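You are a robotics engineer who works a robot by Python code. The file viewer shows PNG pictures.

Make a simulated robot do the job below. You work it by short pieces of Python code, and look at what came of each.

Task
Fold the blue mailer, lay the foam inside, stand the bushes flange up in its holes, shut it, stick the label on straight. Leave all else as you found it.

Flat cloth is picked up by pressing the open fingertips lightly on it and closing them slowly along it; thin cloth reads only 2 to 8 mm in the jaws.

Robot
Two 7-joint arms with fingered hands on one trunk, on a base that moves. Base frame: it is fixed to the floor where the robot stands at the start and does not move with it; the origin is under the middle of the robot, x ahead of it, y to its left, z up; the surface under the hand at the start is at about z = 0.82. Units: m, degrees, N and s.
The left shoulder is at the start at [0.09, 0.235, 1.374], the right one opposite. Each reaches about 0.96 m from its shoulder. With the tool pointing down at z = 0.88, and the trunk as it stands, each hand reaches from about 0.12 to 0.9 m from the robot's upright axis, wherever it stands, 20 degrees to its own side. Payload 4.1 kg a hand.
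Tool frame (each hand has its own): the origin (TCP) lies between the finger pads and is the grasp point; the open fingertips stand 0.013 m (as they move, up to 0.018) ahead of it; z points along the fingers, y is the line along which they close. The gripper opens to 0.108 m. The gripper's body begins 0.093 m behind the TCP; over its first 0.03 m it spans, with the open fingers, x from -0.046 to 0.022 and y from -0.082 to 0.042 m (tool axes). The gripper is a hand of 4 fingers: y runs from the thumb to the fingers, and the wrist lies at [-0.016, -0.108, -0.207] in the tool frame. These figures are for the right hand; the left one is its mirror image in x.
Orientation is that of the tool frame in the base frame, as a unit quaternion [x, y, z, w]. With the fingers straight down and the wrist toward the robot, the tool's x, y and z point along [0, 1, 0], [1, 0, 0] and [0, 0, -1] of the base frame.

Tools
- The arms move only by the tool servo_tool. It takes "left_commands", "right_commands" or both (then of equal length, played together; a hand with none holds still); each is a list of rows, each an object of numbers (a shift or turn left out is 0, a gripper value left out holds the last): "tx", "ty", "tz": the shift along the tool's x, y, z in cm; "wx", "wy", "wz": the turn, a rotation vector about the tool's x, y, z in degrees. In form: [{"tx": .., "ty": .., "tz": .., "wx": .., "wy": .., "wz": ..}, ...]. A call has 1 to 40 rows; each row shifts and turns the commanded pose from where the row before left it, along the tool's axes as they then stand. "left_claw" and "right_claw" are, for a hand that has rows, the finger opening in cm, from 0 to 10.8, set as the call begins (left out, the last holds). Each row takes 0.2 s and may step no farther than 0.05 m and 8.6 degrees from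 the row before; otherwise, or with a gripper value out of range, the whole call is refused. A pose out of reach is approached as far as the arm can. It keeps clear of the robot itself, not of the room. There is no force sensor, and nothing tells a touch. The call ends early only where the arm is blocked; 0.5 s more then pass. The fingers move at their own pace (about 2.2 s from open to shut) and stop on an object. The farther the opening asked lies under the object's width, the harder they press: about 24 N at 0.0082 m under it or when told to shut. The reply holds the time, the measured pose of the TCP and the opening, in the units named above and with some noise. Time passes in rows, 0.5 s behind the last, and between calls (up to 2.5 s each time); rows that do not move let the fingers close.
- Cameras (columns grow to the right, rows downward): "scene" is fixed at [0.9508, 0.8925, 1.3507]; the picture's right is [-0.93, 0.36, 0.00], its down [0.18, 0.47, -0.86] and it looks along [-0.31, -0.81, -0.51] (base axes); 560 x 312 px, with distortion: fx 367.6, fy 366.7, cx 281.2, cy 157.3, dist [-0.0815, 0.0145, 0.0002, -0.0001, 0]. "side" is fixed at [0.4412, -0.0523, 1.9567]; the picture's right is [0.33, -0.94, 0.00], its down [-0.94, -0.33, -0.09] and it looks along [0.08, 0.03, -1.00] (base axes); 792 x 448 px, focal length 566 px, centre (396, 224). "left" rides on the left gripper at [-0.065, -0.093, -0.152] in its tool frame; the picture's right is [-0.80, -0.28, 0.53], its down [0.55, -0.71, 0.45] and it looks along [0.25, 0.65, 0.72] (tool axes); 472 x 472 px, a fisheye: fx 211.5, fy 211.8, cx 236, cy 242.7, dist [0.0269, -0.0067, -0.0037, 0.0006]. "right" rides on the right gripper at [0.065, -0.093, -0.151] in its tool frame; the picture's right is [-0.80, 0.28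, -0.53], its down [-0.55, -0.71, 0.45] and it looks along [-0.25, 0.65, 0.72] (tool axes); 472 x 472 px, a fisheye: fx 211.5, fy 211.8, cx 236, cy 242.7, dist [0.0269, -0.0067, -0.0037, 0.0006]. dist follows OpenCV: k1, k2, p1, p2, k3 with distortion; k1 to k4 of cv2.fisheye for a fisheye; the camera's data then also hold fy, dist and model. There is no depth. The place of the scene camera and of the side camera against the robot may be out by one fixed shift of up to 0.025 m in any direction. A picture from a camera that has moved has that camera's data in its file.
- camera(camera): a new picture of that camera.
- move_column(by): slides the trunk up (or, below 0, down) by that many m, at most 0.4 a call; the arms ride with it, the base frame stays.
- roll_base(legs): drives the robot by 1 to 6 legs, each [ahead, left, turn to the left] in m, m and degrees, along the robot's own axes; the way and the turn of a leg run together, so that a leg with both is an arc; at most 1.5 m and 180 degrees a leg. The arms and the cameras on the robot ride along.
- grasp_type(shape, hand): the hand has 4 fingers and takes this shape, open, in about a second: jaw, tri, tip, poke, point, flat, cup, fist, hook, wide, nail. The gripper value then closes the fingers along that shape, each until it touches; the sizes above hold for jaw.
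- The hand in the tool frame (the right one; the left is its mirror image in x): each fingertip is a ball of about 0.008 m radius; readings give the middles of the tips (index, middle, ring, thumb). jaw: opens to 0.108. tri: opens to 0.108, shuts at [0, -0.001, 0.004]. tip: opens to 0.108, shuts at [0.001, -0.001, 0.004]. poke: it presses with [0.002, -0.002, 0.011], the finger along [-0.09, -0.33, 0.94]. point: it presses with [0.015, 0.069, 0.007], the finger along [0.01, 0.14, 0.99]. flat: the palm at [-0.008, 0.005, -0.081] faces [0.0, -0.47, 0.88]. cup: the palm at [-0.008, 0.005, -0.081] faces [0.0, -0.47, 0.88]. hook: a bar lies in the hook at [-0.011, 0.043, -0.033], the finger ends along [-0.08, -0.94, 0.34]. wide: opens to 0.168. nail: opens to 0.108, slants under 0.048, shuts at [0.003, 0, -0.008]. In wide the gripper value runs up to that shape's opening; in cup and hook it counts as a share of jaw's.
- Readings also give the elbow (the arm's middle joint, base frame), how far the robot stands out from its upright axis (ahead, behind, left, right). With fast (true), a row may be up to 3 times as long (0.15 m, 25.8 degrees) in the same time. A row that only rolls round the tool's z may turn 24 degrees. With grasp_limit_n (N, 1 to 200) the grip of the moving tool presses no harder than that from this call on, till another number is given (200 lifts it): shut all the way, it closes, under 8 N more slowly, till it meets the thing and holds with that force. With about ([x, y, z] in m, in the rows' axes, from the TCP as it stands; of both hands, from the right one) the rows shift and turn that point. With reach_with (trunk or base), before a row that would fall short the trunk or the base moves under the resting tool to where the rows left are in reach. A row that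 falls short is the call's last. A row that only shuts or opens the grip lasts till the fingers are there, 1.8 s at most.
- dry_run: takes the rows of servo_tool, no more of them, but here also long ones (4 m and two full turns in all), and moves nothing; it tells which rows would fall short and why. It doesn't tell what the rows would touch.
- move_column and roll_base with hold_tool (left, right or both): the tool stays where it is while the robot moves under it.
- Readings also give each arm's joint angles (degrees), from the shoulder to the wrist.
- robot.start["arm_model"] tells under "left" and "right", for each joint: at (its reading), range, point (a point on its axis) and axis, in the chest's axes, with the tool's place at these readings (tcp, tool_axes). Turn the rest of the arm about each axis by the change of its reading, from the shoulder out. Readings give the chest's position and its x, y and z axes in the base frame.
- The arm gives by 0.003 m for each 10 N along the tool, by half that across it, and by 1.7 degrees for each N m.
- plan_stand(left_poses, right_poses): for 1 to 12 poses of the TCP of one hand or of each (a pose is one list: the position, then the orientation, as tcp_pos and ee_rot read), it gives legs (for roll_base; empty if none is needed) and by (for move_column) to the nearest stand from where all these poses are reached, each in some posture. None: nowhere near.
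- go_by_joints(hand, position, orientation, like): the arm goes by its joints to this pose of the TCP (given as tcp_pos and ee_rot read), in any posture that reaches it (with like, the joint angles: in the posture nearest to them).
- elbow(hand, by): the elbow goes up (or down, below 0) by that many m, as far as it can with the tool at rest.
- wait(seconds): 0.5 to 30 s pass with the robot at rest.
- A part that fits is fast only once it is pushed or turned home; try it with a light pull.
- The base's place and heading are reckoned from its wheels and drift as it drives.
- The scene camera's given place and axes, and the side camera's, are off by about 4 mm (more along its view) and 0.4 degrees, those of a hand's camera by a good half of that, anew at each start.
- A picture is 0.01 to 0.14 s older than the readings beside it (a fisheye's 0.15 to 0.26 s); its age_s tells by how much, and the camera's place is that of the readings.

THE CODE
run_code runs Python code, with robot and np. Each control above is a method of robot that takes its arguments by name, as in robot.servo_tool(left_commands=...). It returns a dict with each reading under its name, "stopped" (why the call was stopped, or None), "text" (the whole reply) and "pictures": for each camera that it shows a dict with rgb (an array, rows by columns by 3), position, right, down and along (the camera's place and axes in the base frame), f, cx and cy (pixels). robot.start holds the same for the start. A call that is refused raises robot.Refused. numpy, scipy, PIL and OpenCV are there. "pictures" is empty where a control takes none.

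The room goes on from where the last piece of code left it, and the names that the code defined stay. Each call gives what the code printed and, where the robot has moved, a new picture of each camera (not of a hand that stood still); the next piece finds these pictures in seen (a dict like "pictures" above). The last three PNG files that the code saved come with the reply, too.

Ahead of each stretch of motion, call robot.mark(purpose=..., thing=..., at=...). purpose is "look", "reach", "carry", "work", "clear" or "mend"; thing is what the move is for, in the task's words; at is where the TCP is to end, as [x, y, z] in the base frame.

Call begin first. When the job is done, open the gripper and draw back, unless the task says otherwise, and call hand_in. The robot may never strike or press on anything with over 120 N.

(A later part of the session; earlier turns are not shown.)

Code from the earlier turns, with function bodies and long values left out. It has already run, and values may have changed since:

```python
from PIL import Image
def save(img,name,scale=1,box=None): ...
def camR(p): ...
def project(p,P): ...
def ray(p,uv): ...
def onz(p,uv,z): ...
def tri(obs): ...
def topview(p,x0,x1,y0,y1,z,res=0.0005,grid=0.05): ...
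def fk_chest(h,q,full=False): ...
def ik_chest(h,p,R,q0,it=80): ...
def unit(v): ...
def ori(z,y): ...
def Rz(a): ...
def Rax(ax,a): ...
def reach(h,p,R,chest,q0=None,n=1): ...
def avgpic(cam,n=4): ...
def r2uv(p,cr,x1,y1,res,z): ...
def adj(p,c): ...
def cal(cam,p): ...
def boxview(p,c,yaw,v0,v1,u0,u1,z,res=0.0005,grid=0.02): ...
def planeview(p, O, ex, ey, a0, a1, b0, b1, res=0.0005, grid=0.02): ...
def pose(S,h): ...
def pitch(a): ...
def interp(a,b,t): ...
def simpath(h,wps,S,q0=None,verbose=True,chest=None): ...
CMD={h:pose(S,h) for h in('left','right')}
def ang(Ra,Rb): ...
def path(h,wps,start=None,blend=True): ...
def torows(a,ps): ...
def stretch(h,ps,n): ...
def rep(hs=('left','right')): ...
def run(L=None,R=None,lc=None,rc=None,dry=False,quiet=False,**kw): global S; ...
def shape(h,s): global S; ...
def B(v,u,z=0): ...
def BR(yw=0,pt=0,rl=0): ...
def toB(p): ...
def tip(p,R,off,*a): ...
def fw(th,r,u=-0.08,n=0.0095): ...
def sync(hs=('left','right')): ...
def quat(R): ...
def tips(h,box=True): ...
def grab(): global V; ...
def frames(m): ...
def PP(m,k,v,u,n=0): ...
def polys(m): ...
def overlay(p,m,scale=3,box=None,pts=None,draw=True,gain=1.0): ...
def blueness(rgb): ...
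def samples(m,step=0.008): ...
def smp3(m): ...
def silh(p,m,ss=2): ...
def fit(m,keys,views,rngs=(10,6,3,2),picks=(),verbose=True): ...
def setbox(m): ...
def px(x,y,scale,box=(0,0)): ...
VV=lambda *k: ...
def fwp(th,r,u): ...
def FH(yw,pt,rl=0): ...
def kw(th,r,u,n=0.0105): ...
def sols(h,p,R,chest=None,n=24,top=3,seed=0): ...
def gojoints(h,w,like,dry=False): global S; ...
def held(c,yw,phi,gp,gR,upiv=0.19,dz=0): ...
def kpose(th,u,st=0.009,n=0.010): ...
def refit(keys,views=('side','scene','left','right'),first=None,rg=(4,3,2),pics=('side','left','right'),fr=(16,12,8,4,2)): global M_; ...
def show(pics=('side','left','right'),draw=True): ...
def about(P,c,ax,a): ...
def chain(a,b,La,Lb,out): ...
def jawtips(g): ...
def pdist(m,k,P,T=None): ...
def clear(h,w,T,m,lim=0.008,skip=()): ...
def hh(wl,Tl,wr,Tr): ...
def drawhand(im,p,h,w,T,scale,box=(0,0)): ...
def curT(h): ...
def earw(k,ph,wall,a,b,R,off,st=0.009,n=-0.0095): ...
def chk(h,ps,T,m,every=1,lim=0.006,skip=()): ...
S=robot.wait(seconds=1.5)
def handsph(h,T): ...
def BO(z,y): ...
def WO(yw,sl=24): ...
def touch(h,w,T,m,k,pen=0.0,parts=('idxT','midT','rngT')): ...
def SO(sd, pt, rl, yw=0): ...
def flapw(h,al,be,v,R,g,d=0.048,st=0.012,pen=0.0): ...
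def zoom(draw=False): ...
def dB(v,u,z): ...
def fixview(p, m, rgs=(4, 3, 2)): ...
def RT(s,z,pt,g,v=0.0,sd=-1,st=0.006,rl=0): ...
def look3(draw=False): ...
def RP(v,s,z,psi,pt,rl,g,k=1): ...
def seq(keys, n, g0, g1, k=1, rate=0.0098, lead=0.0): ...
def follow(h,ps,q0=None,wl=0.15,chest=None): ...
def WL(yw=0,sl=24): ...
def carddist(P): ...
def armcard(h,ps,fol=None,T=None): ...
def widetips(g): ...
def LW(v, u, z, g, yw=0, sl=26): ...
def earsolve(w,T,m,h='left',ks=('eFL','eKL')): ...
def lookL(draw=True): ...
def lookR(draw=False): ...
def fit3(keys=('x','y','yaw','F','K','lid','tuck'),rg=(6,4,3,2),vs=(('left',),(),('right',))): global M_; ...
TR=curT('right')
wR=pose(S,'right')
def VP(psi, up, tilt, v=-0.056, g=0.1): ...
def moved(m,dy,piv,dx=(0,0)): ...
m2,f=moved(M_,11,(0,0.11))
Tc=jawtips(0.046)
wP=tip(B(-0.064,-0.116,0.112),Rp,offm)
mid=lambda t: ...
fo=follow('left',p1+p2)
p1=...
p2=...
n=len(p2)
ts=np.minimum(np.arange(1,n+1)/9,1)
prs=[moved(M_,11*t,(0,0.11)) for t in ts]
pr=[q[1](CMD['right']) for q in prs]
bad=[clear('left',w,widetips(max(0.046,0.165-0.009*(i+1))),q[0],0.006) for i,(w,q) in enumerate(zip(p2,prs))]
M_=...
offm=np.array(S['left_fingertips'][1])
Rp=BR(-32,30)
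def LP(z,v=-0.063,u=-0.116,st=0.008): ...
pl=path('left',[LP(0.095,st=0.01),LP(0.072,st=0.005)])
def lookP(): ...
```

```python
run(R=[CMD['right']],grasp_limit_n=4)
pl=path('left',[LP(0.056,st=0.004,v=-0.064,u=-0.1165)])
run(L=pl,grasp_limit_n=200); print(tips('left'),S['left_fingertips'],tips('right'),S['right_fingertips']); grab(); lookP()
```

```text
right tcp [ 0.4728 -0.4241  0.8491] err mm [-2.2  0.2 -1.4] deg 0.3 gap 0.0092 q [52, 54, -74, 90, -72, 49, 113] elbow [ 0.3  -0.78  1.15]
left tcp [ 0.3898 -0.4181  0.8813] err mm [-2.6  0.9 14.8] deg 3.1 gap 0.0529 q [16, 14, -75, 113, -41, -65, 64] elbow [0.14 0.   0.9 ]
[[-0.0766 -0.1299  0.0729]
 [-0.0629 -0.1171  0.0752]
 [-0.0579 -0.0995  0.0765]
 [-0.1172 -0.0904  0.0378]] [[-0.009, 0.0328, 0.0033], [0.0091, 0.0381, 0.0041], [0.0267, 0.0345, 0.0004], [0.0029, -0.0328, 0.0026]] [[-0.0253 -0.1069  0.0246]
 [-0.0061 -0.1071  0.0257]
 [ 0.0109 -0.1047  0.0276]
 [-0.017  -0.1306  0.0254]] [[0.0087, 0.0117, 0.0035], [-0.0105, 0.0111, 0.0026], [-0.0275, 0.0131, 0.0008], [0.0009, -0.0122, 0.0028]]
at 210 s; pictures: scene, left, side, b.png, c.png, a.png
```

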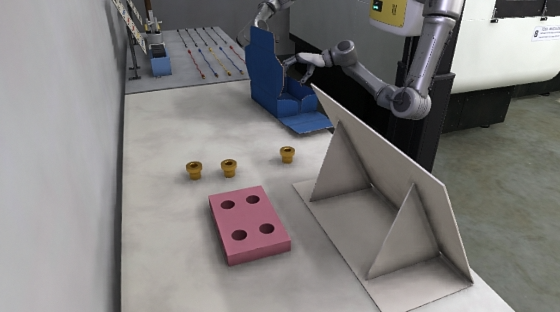

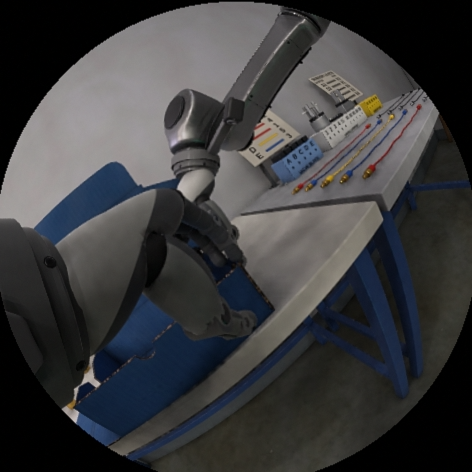

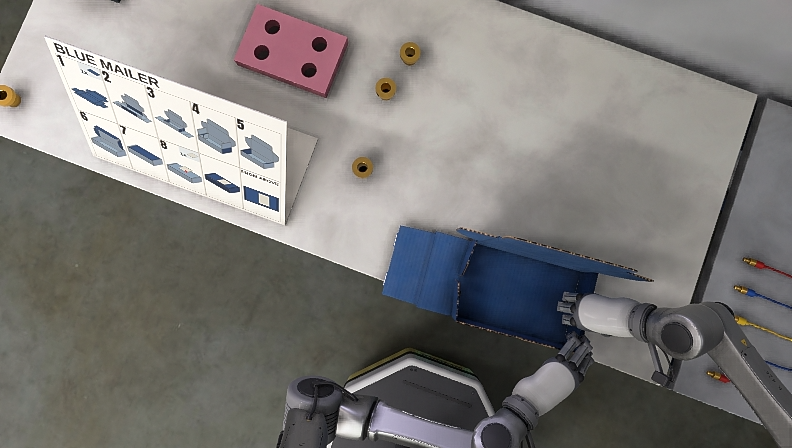

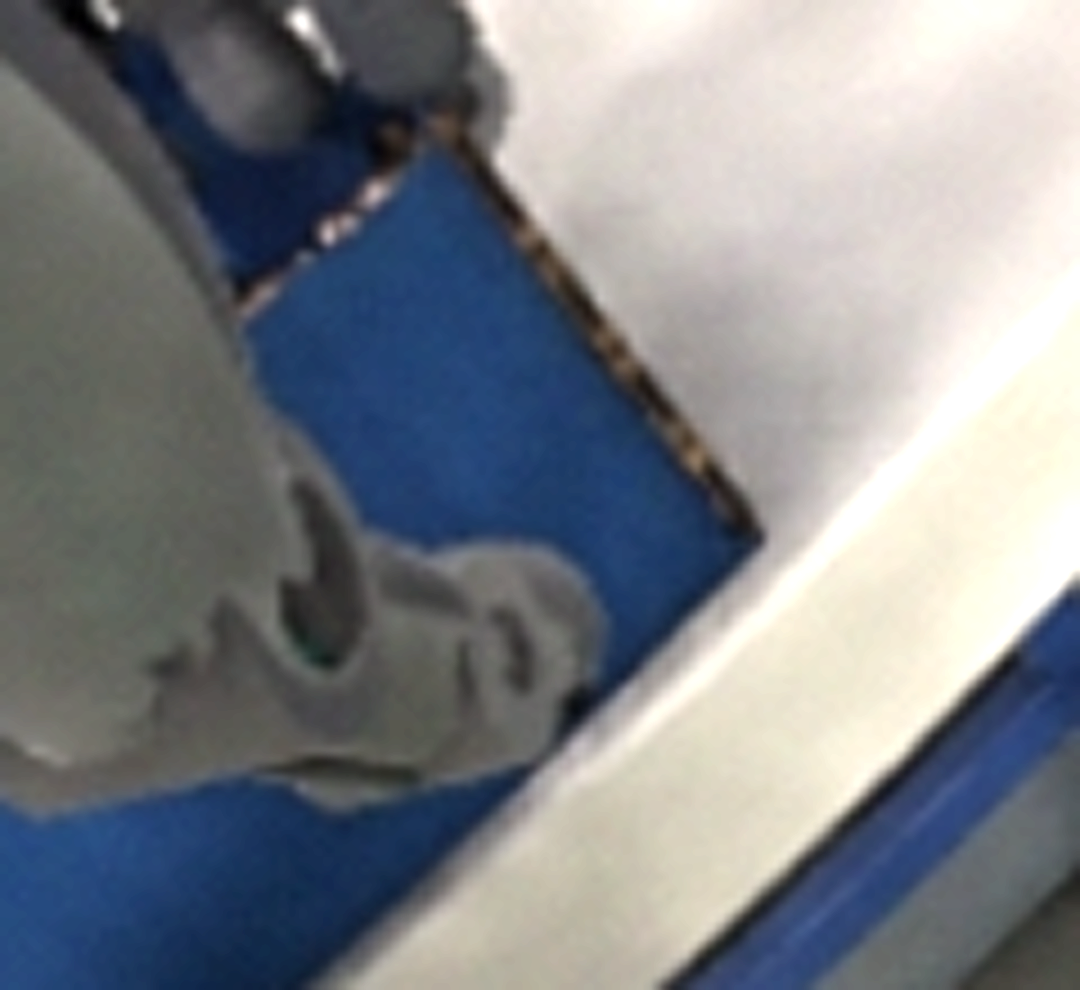

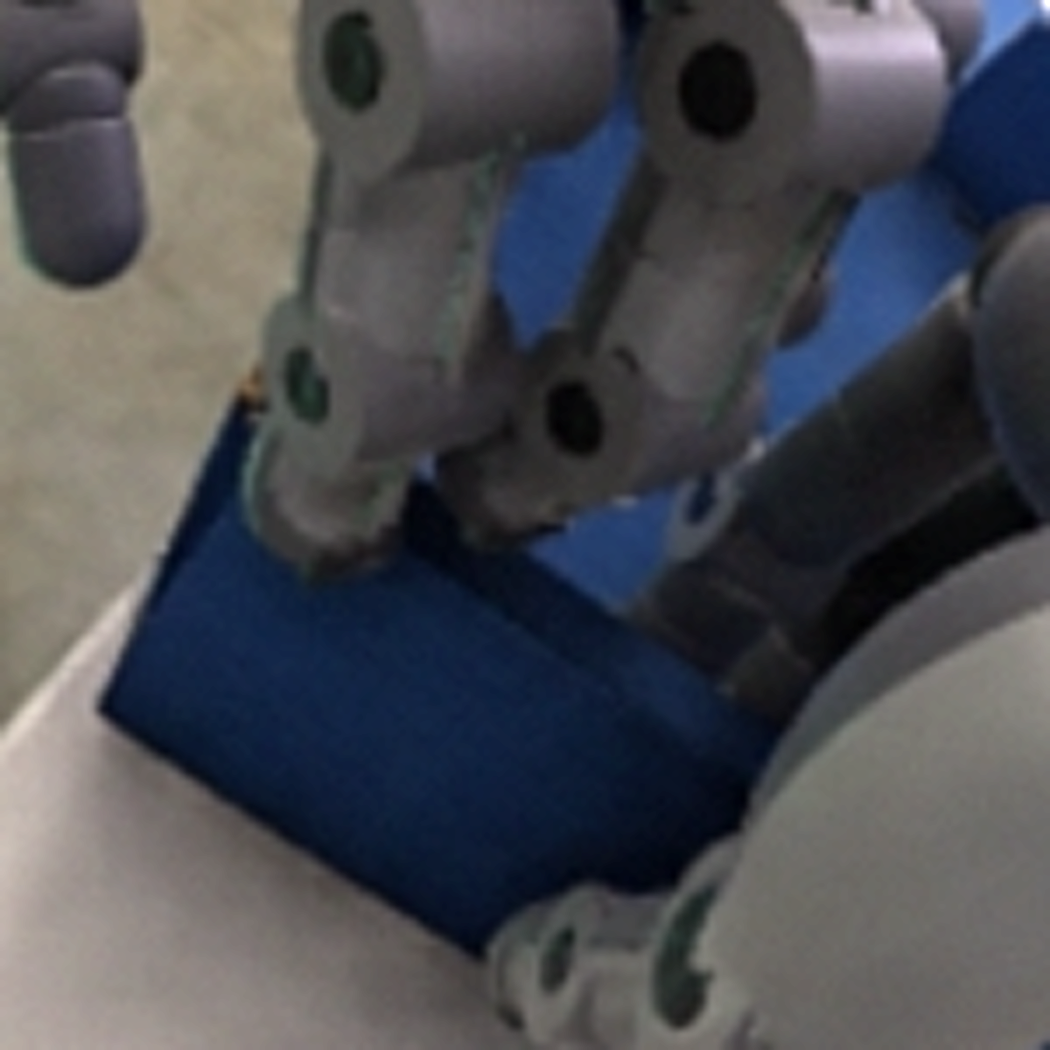

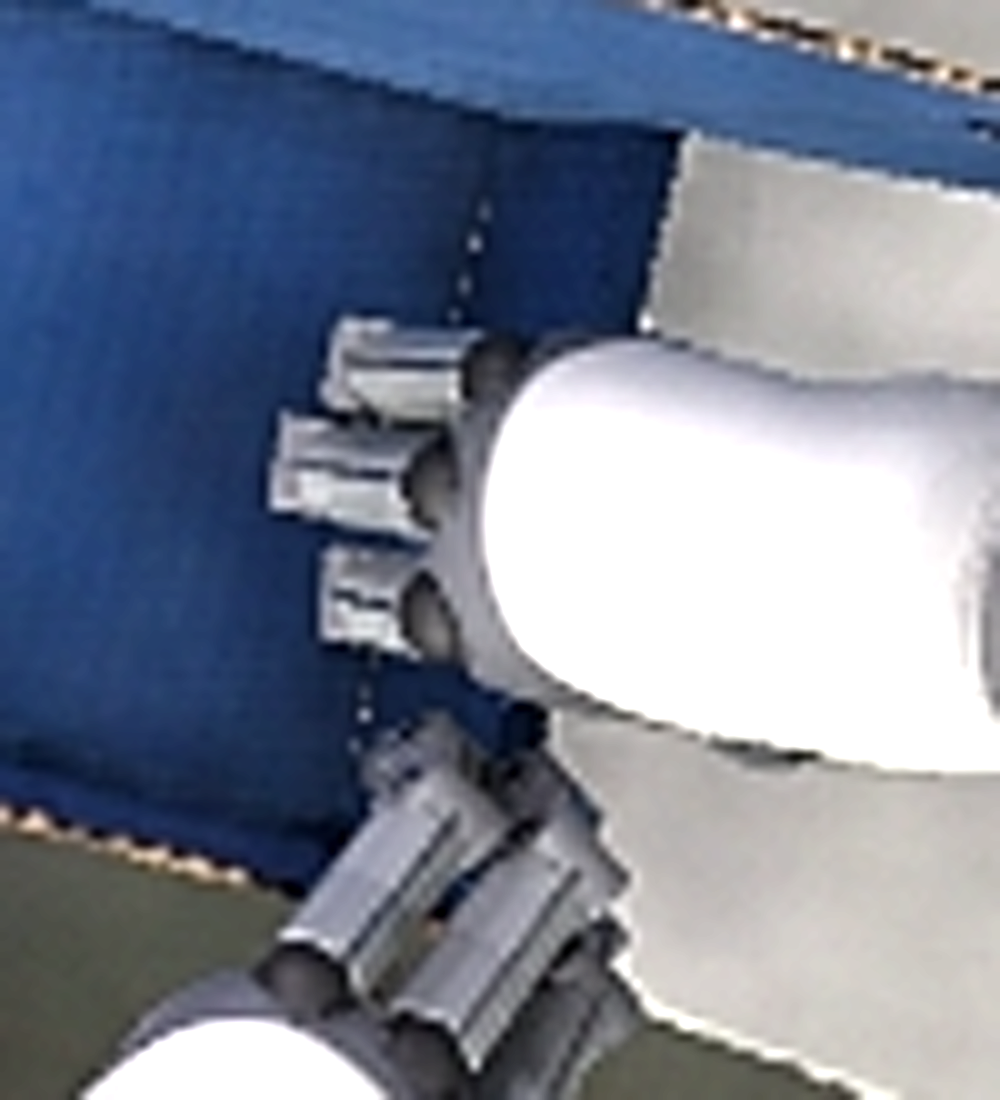

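```python
V={c:cal(c,avgpic(c,5)) for c in ('left','right','side','scene')}
m=dict(M_); m.update(F=86,rx=2,z=0.826,tR=70,iR=110)
ks=['x','y','z','rx','ry','yaw','F','K','lid','tuck','oL']
m3=fit(m,ks,VV('side','scene'),(6,4,3,2)); m4=fit(m3,ks+['oR'],VV('side','scene','right'),(4,3,2))
save(overlay(V['side'],m3,4,(370,200,670,380),gain=1.4),'a.png'); save(overlay(V['scene'],m3,8,(235,15,355,150),gain=1.3),'b.png'); save(overlay(V['right'],m4,5,(150,160,350,350),gain=1.8),'c.png')
```

```text
{'x': 0.4774, 'y': -0.3034, 'z': 0.8273, 'rx': 2.7, 'ry': 1.3, 'yaw': 4.8, 'F': 85.6, 'K': 90.5, 'lid': 0.6, 'tuck': 6.4, 'oL': 1.0} n [237, 270] med 0.27
{'x': 0.478, 'y': -0.3059, 'z': 0.8259, 'rx': 1.9, 'ry': 0.2, 'yaw': 5.0, 'F': 85.9, 'K': 90.5, 'lid': -0.7, 'tuck': 6.5, 'oL': 1.9, 'oR': 89.5} n [229, 265, 87] med 0.44
at 210 s; pictures: a.png, b.png, c.png
```

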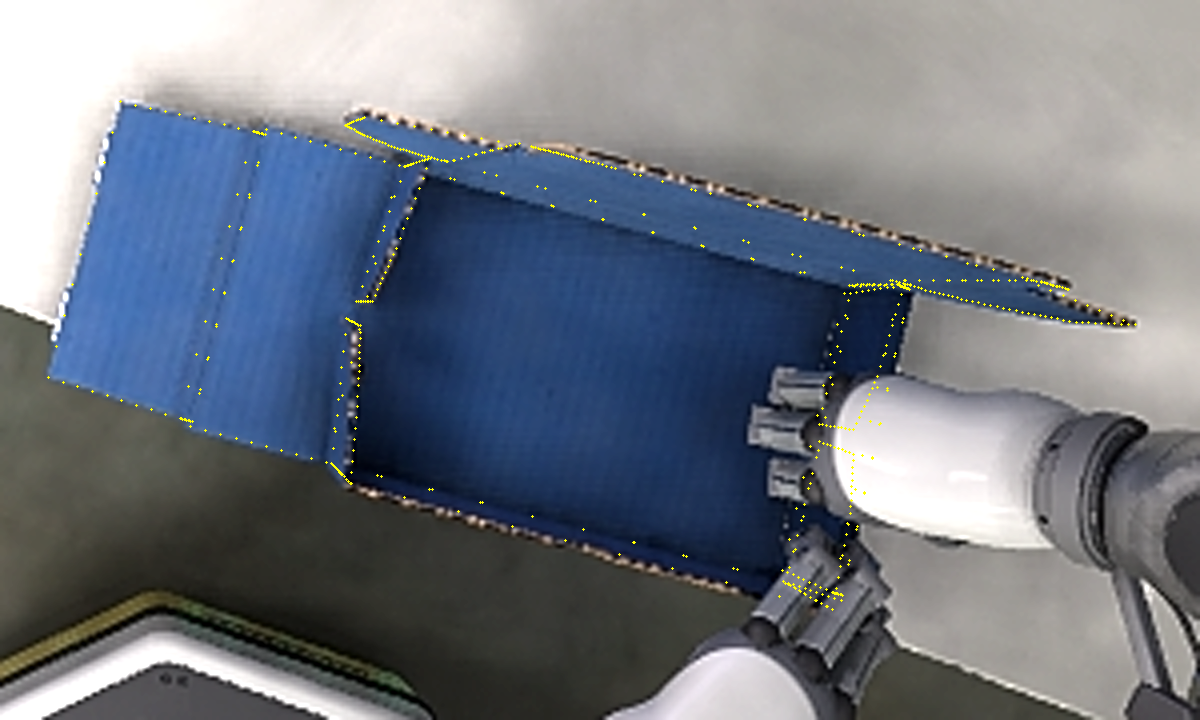

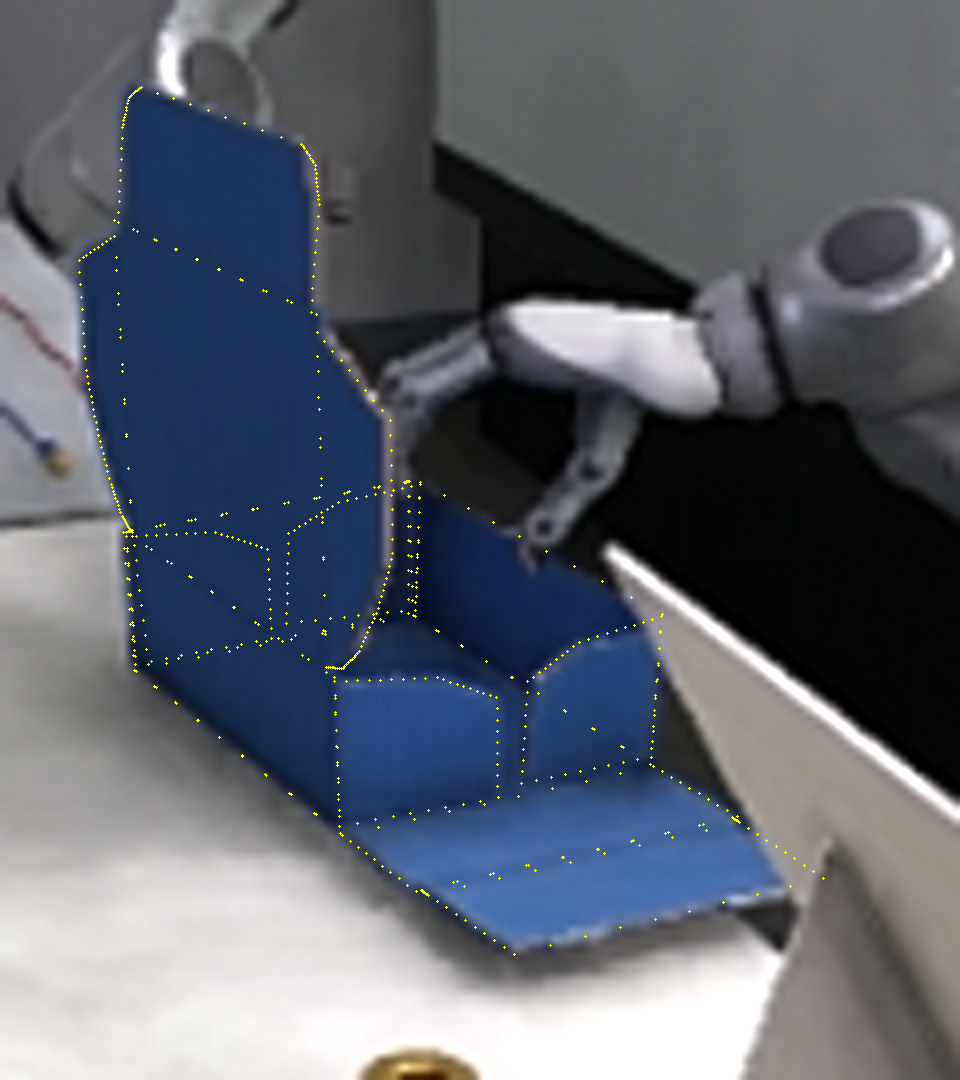

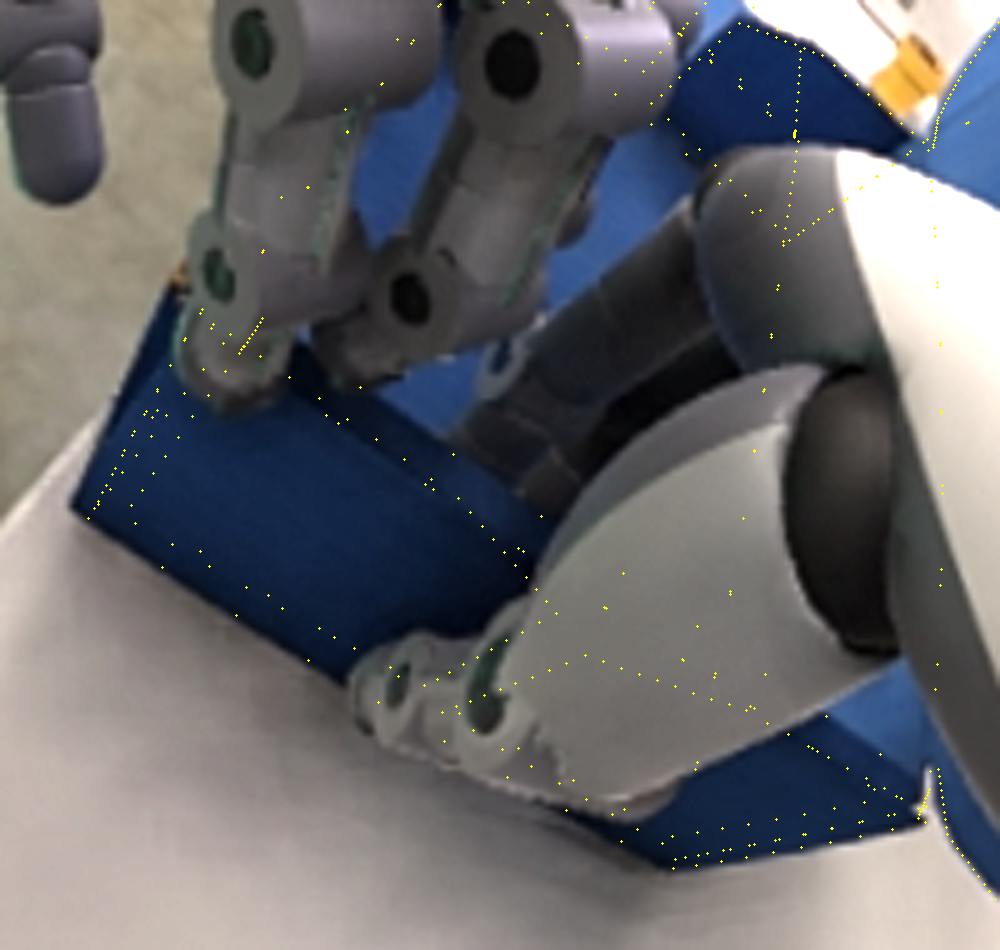

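```python
pl=path('left',[LP(0.049,st=0.003,v=-0.063,u=-0.113)])
run(L=pl); print(tips('left'),tips('right')); grab(); lookP(); A1=[np.array(Image.open(n)) for n in('a.png','c.png')]
run(R=[CMD['right']]*2,rc=2.2); print(tips('left'),tips('right')); grab(); lookP()
A2=[np.array(Image.open(n)) for n in('a.png','c.png')]
save(np.hstack([A1[0],A2[0]]),'a.png',0.8); save(np.hstack([A1[1],A2[1]]),'c.png',0.8)
m3=fit(m3,ks,VV('side','scene'),(6,4,3,2))
```

```text
left tcp [ 0.3904 -0.4148  0.8816] err mm [-2.8  0.6 22.1] deg 4.1 gap 0.0526 q [16, 14, -75, 113, -43, -63, 66] elbow [0.14 0.   0.9 ]
[[-0.0761 -0.1266  0.0737]
 [-0.0624 -0.1139  0.0761]
 [-0.0573 -0.0963  0.0772]
 [-0.116  -0.0873  0.0376]] [[-0.0264 -0.1053  0.0235]
 [-0.0063 -0.1066  0.0261]
 [ 0.0107 -0.1043  0.028 ]
 [-0.0177 -0.1287  0.0257]]
right tcp [ 0.4715 -0.4227  0.8515] err mm [-3.5  1.6  1. ] deg 0.4 gap 0.019 q [52, 54, -74, 89, -72, 49, 112] elbow [ 0.3  -0.78  1.15]
[[-0.0743 -0.1267  0.0728]
 [-0.0621 -0.114   0.0757]
 [-0.057  -0.0964  0.0768]
 [-0.1159 -0.0874  0.0374]] [[-0.0252 -0.0989  0.0233]
 [-0.0059 -0.0986  0.0236]
 [ 0.0107 -0.0981  0.0284]
 [-0.0142 -0.1367  0.024 ]]
{'x': 0.477, 'y': -0.303, 'z': 0.8233, 'rx': 0.8, 'ry': 1.4, 'yaw': 4.8, 'F': 85.8, 'K': 90.3, 'lid': 1.0, 'tuck': 6.5, 'oL': 0.7} n [244, 267] med 0.26
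at 214 s; pictures: scene, right, side, b.png, a.png, c.png
```

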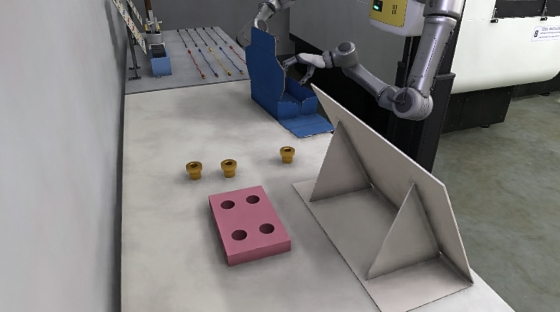

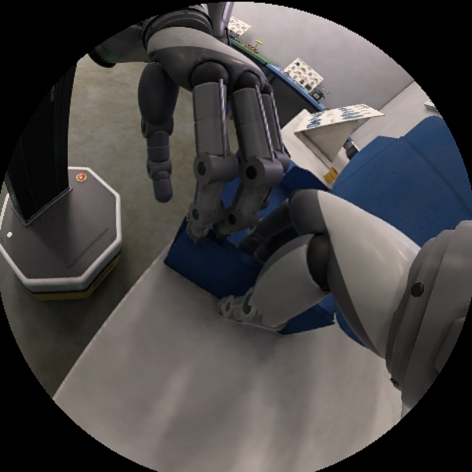

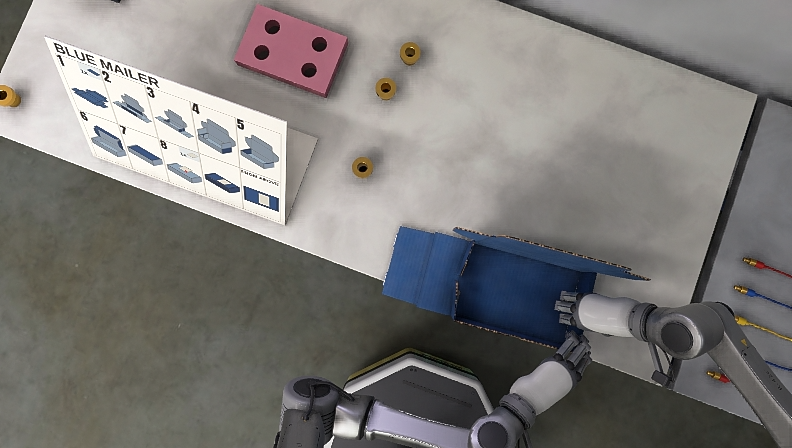

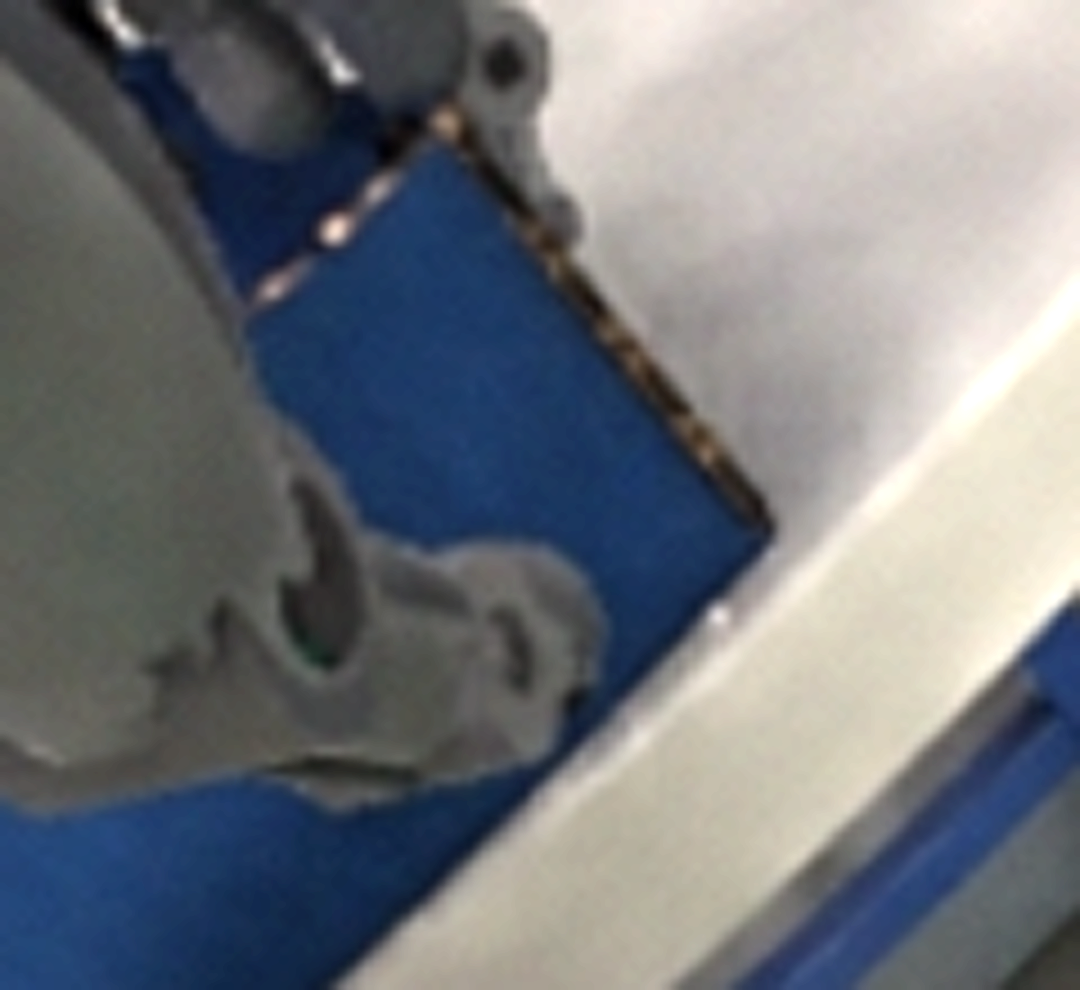

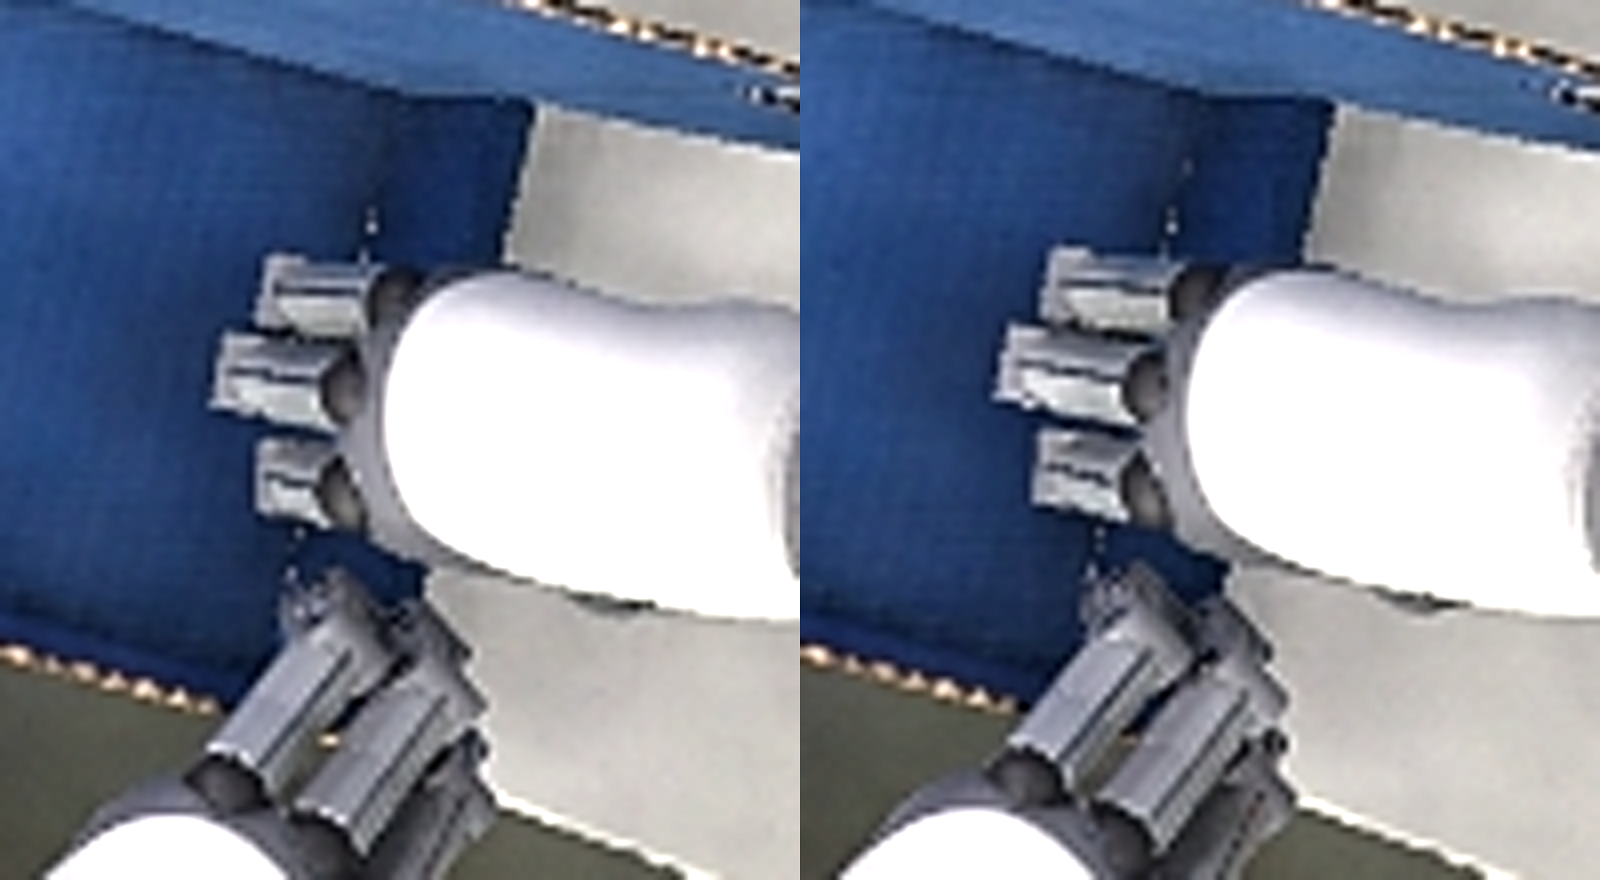

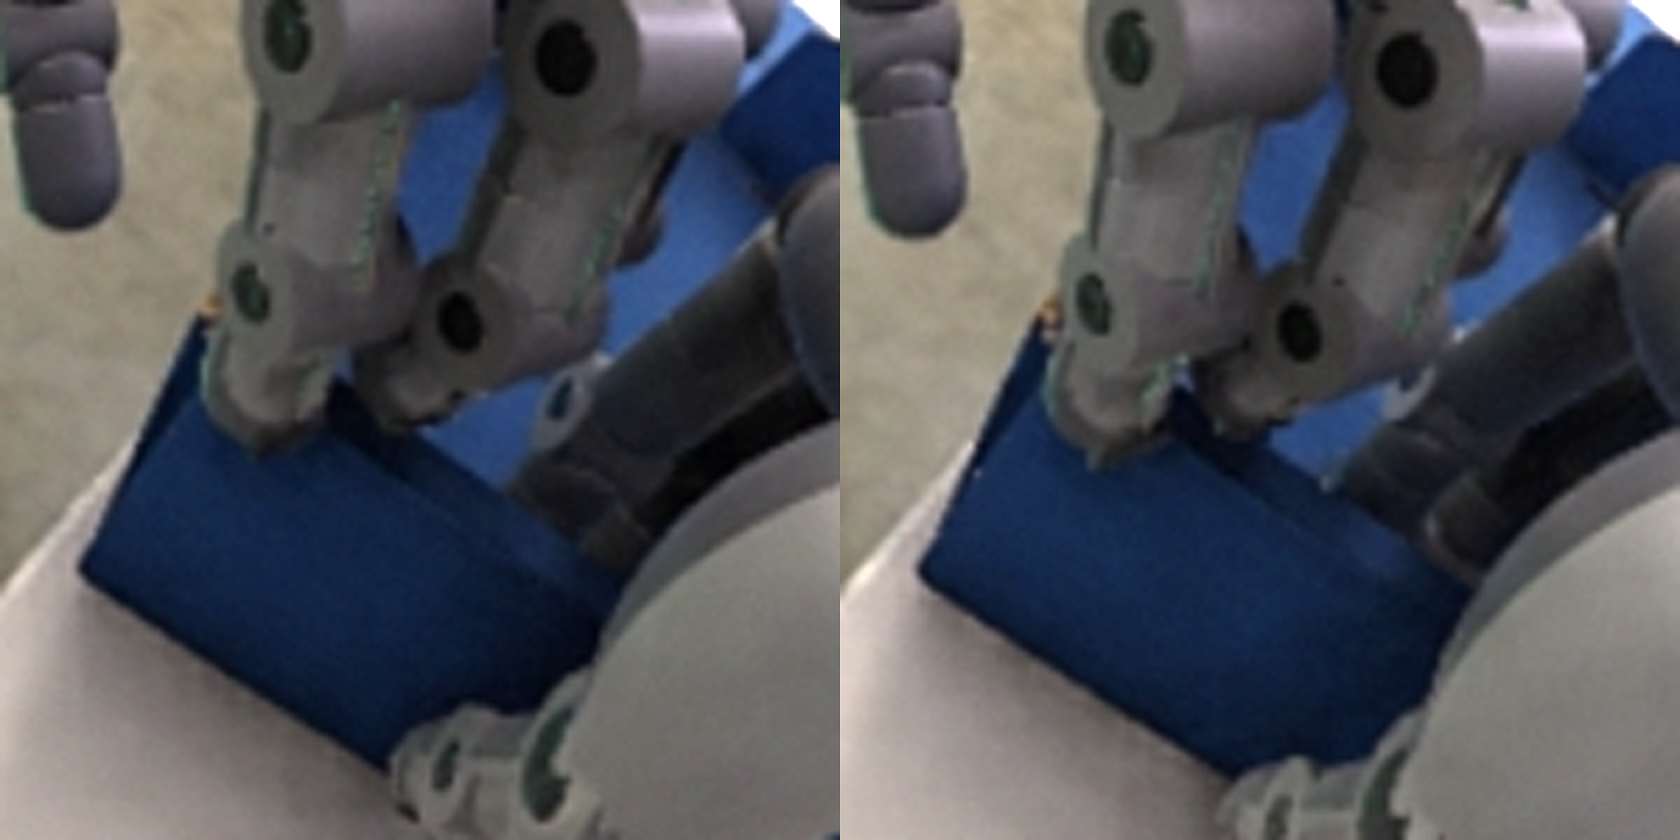

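```python
pl=path('left',[LP(0.080,st=0.008,v=-0.063,u=-0.114),LP(0.12,st=0.015,v=-0.085,u=-0.095)])
robot.mark(purpose='clear',thing='mailer right wall top',at=pl[-1][0].tolist())
run(L=pl); print(tips('left'),tips('right')); V={c:cal(c,avgpic(c,4)) for c in ('left','right','side','scene')}
M_.update(tR=85,iR=95,F=86); fit3(vs=(('left',),())); lookP(); save(overlay(V['left'],M_,6,(170,220,330,380),gain=2.2,draw=False),'b.png')
```

```text
left tcp [ 0.3697 -0.3975  0.9294] err mm [-0.1  1.7 -1.1] deg 0.3 gap 0.0493 q [17, 14, -75, 125, -36, -75, 56] elbow [ 0.14 -0.    0.9 ]
[[-0.093  -0.1074  0.1177]
 [-0.0837 -0.0931  0.1188]
 [-0.0754 -0.0781  0.1228]
 [-0.1365 -0.0677  0.0874]] [[-0.0238 -0.1012  0.0221]
 [-0.0045 -0.1009  0.0223]
 [ 0.0121 -0.1004  0.027 ]
 [-0.0128 -0.139   0.0227]]
{'x': 0.4746, 'y': -0.3058, 'yaw': 4.1, 'F': 87.5, 'K': 88.5, 'lid': 0.9, 'tuck': 7.0} n [239, 273, 161] med 0.47
{'x': 0.4756, 'y': -0.3038, 'yaw': 4.2, 'F': 86.7, 'K': 89.3, 'lid': 0.1, 'tuck': 6.6} n [242, 271] med 0.27
at 216 s; pictures: scene, left, side, c.png, a.png, b.png
```

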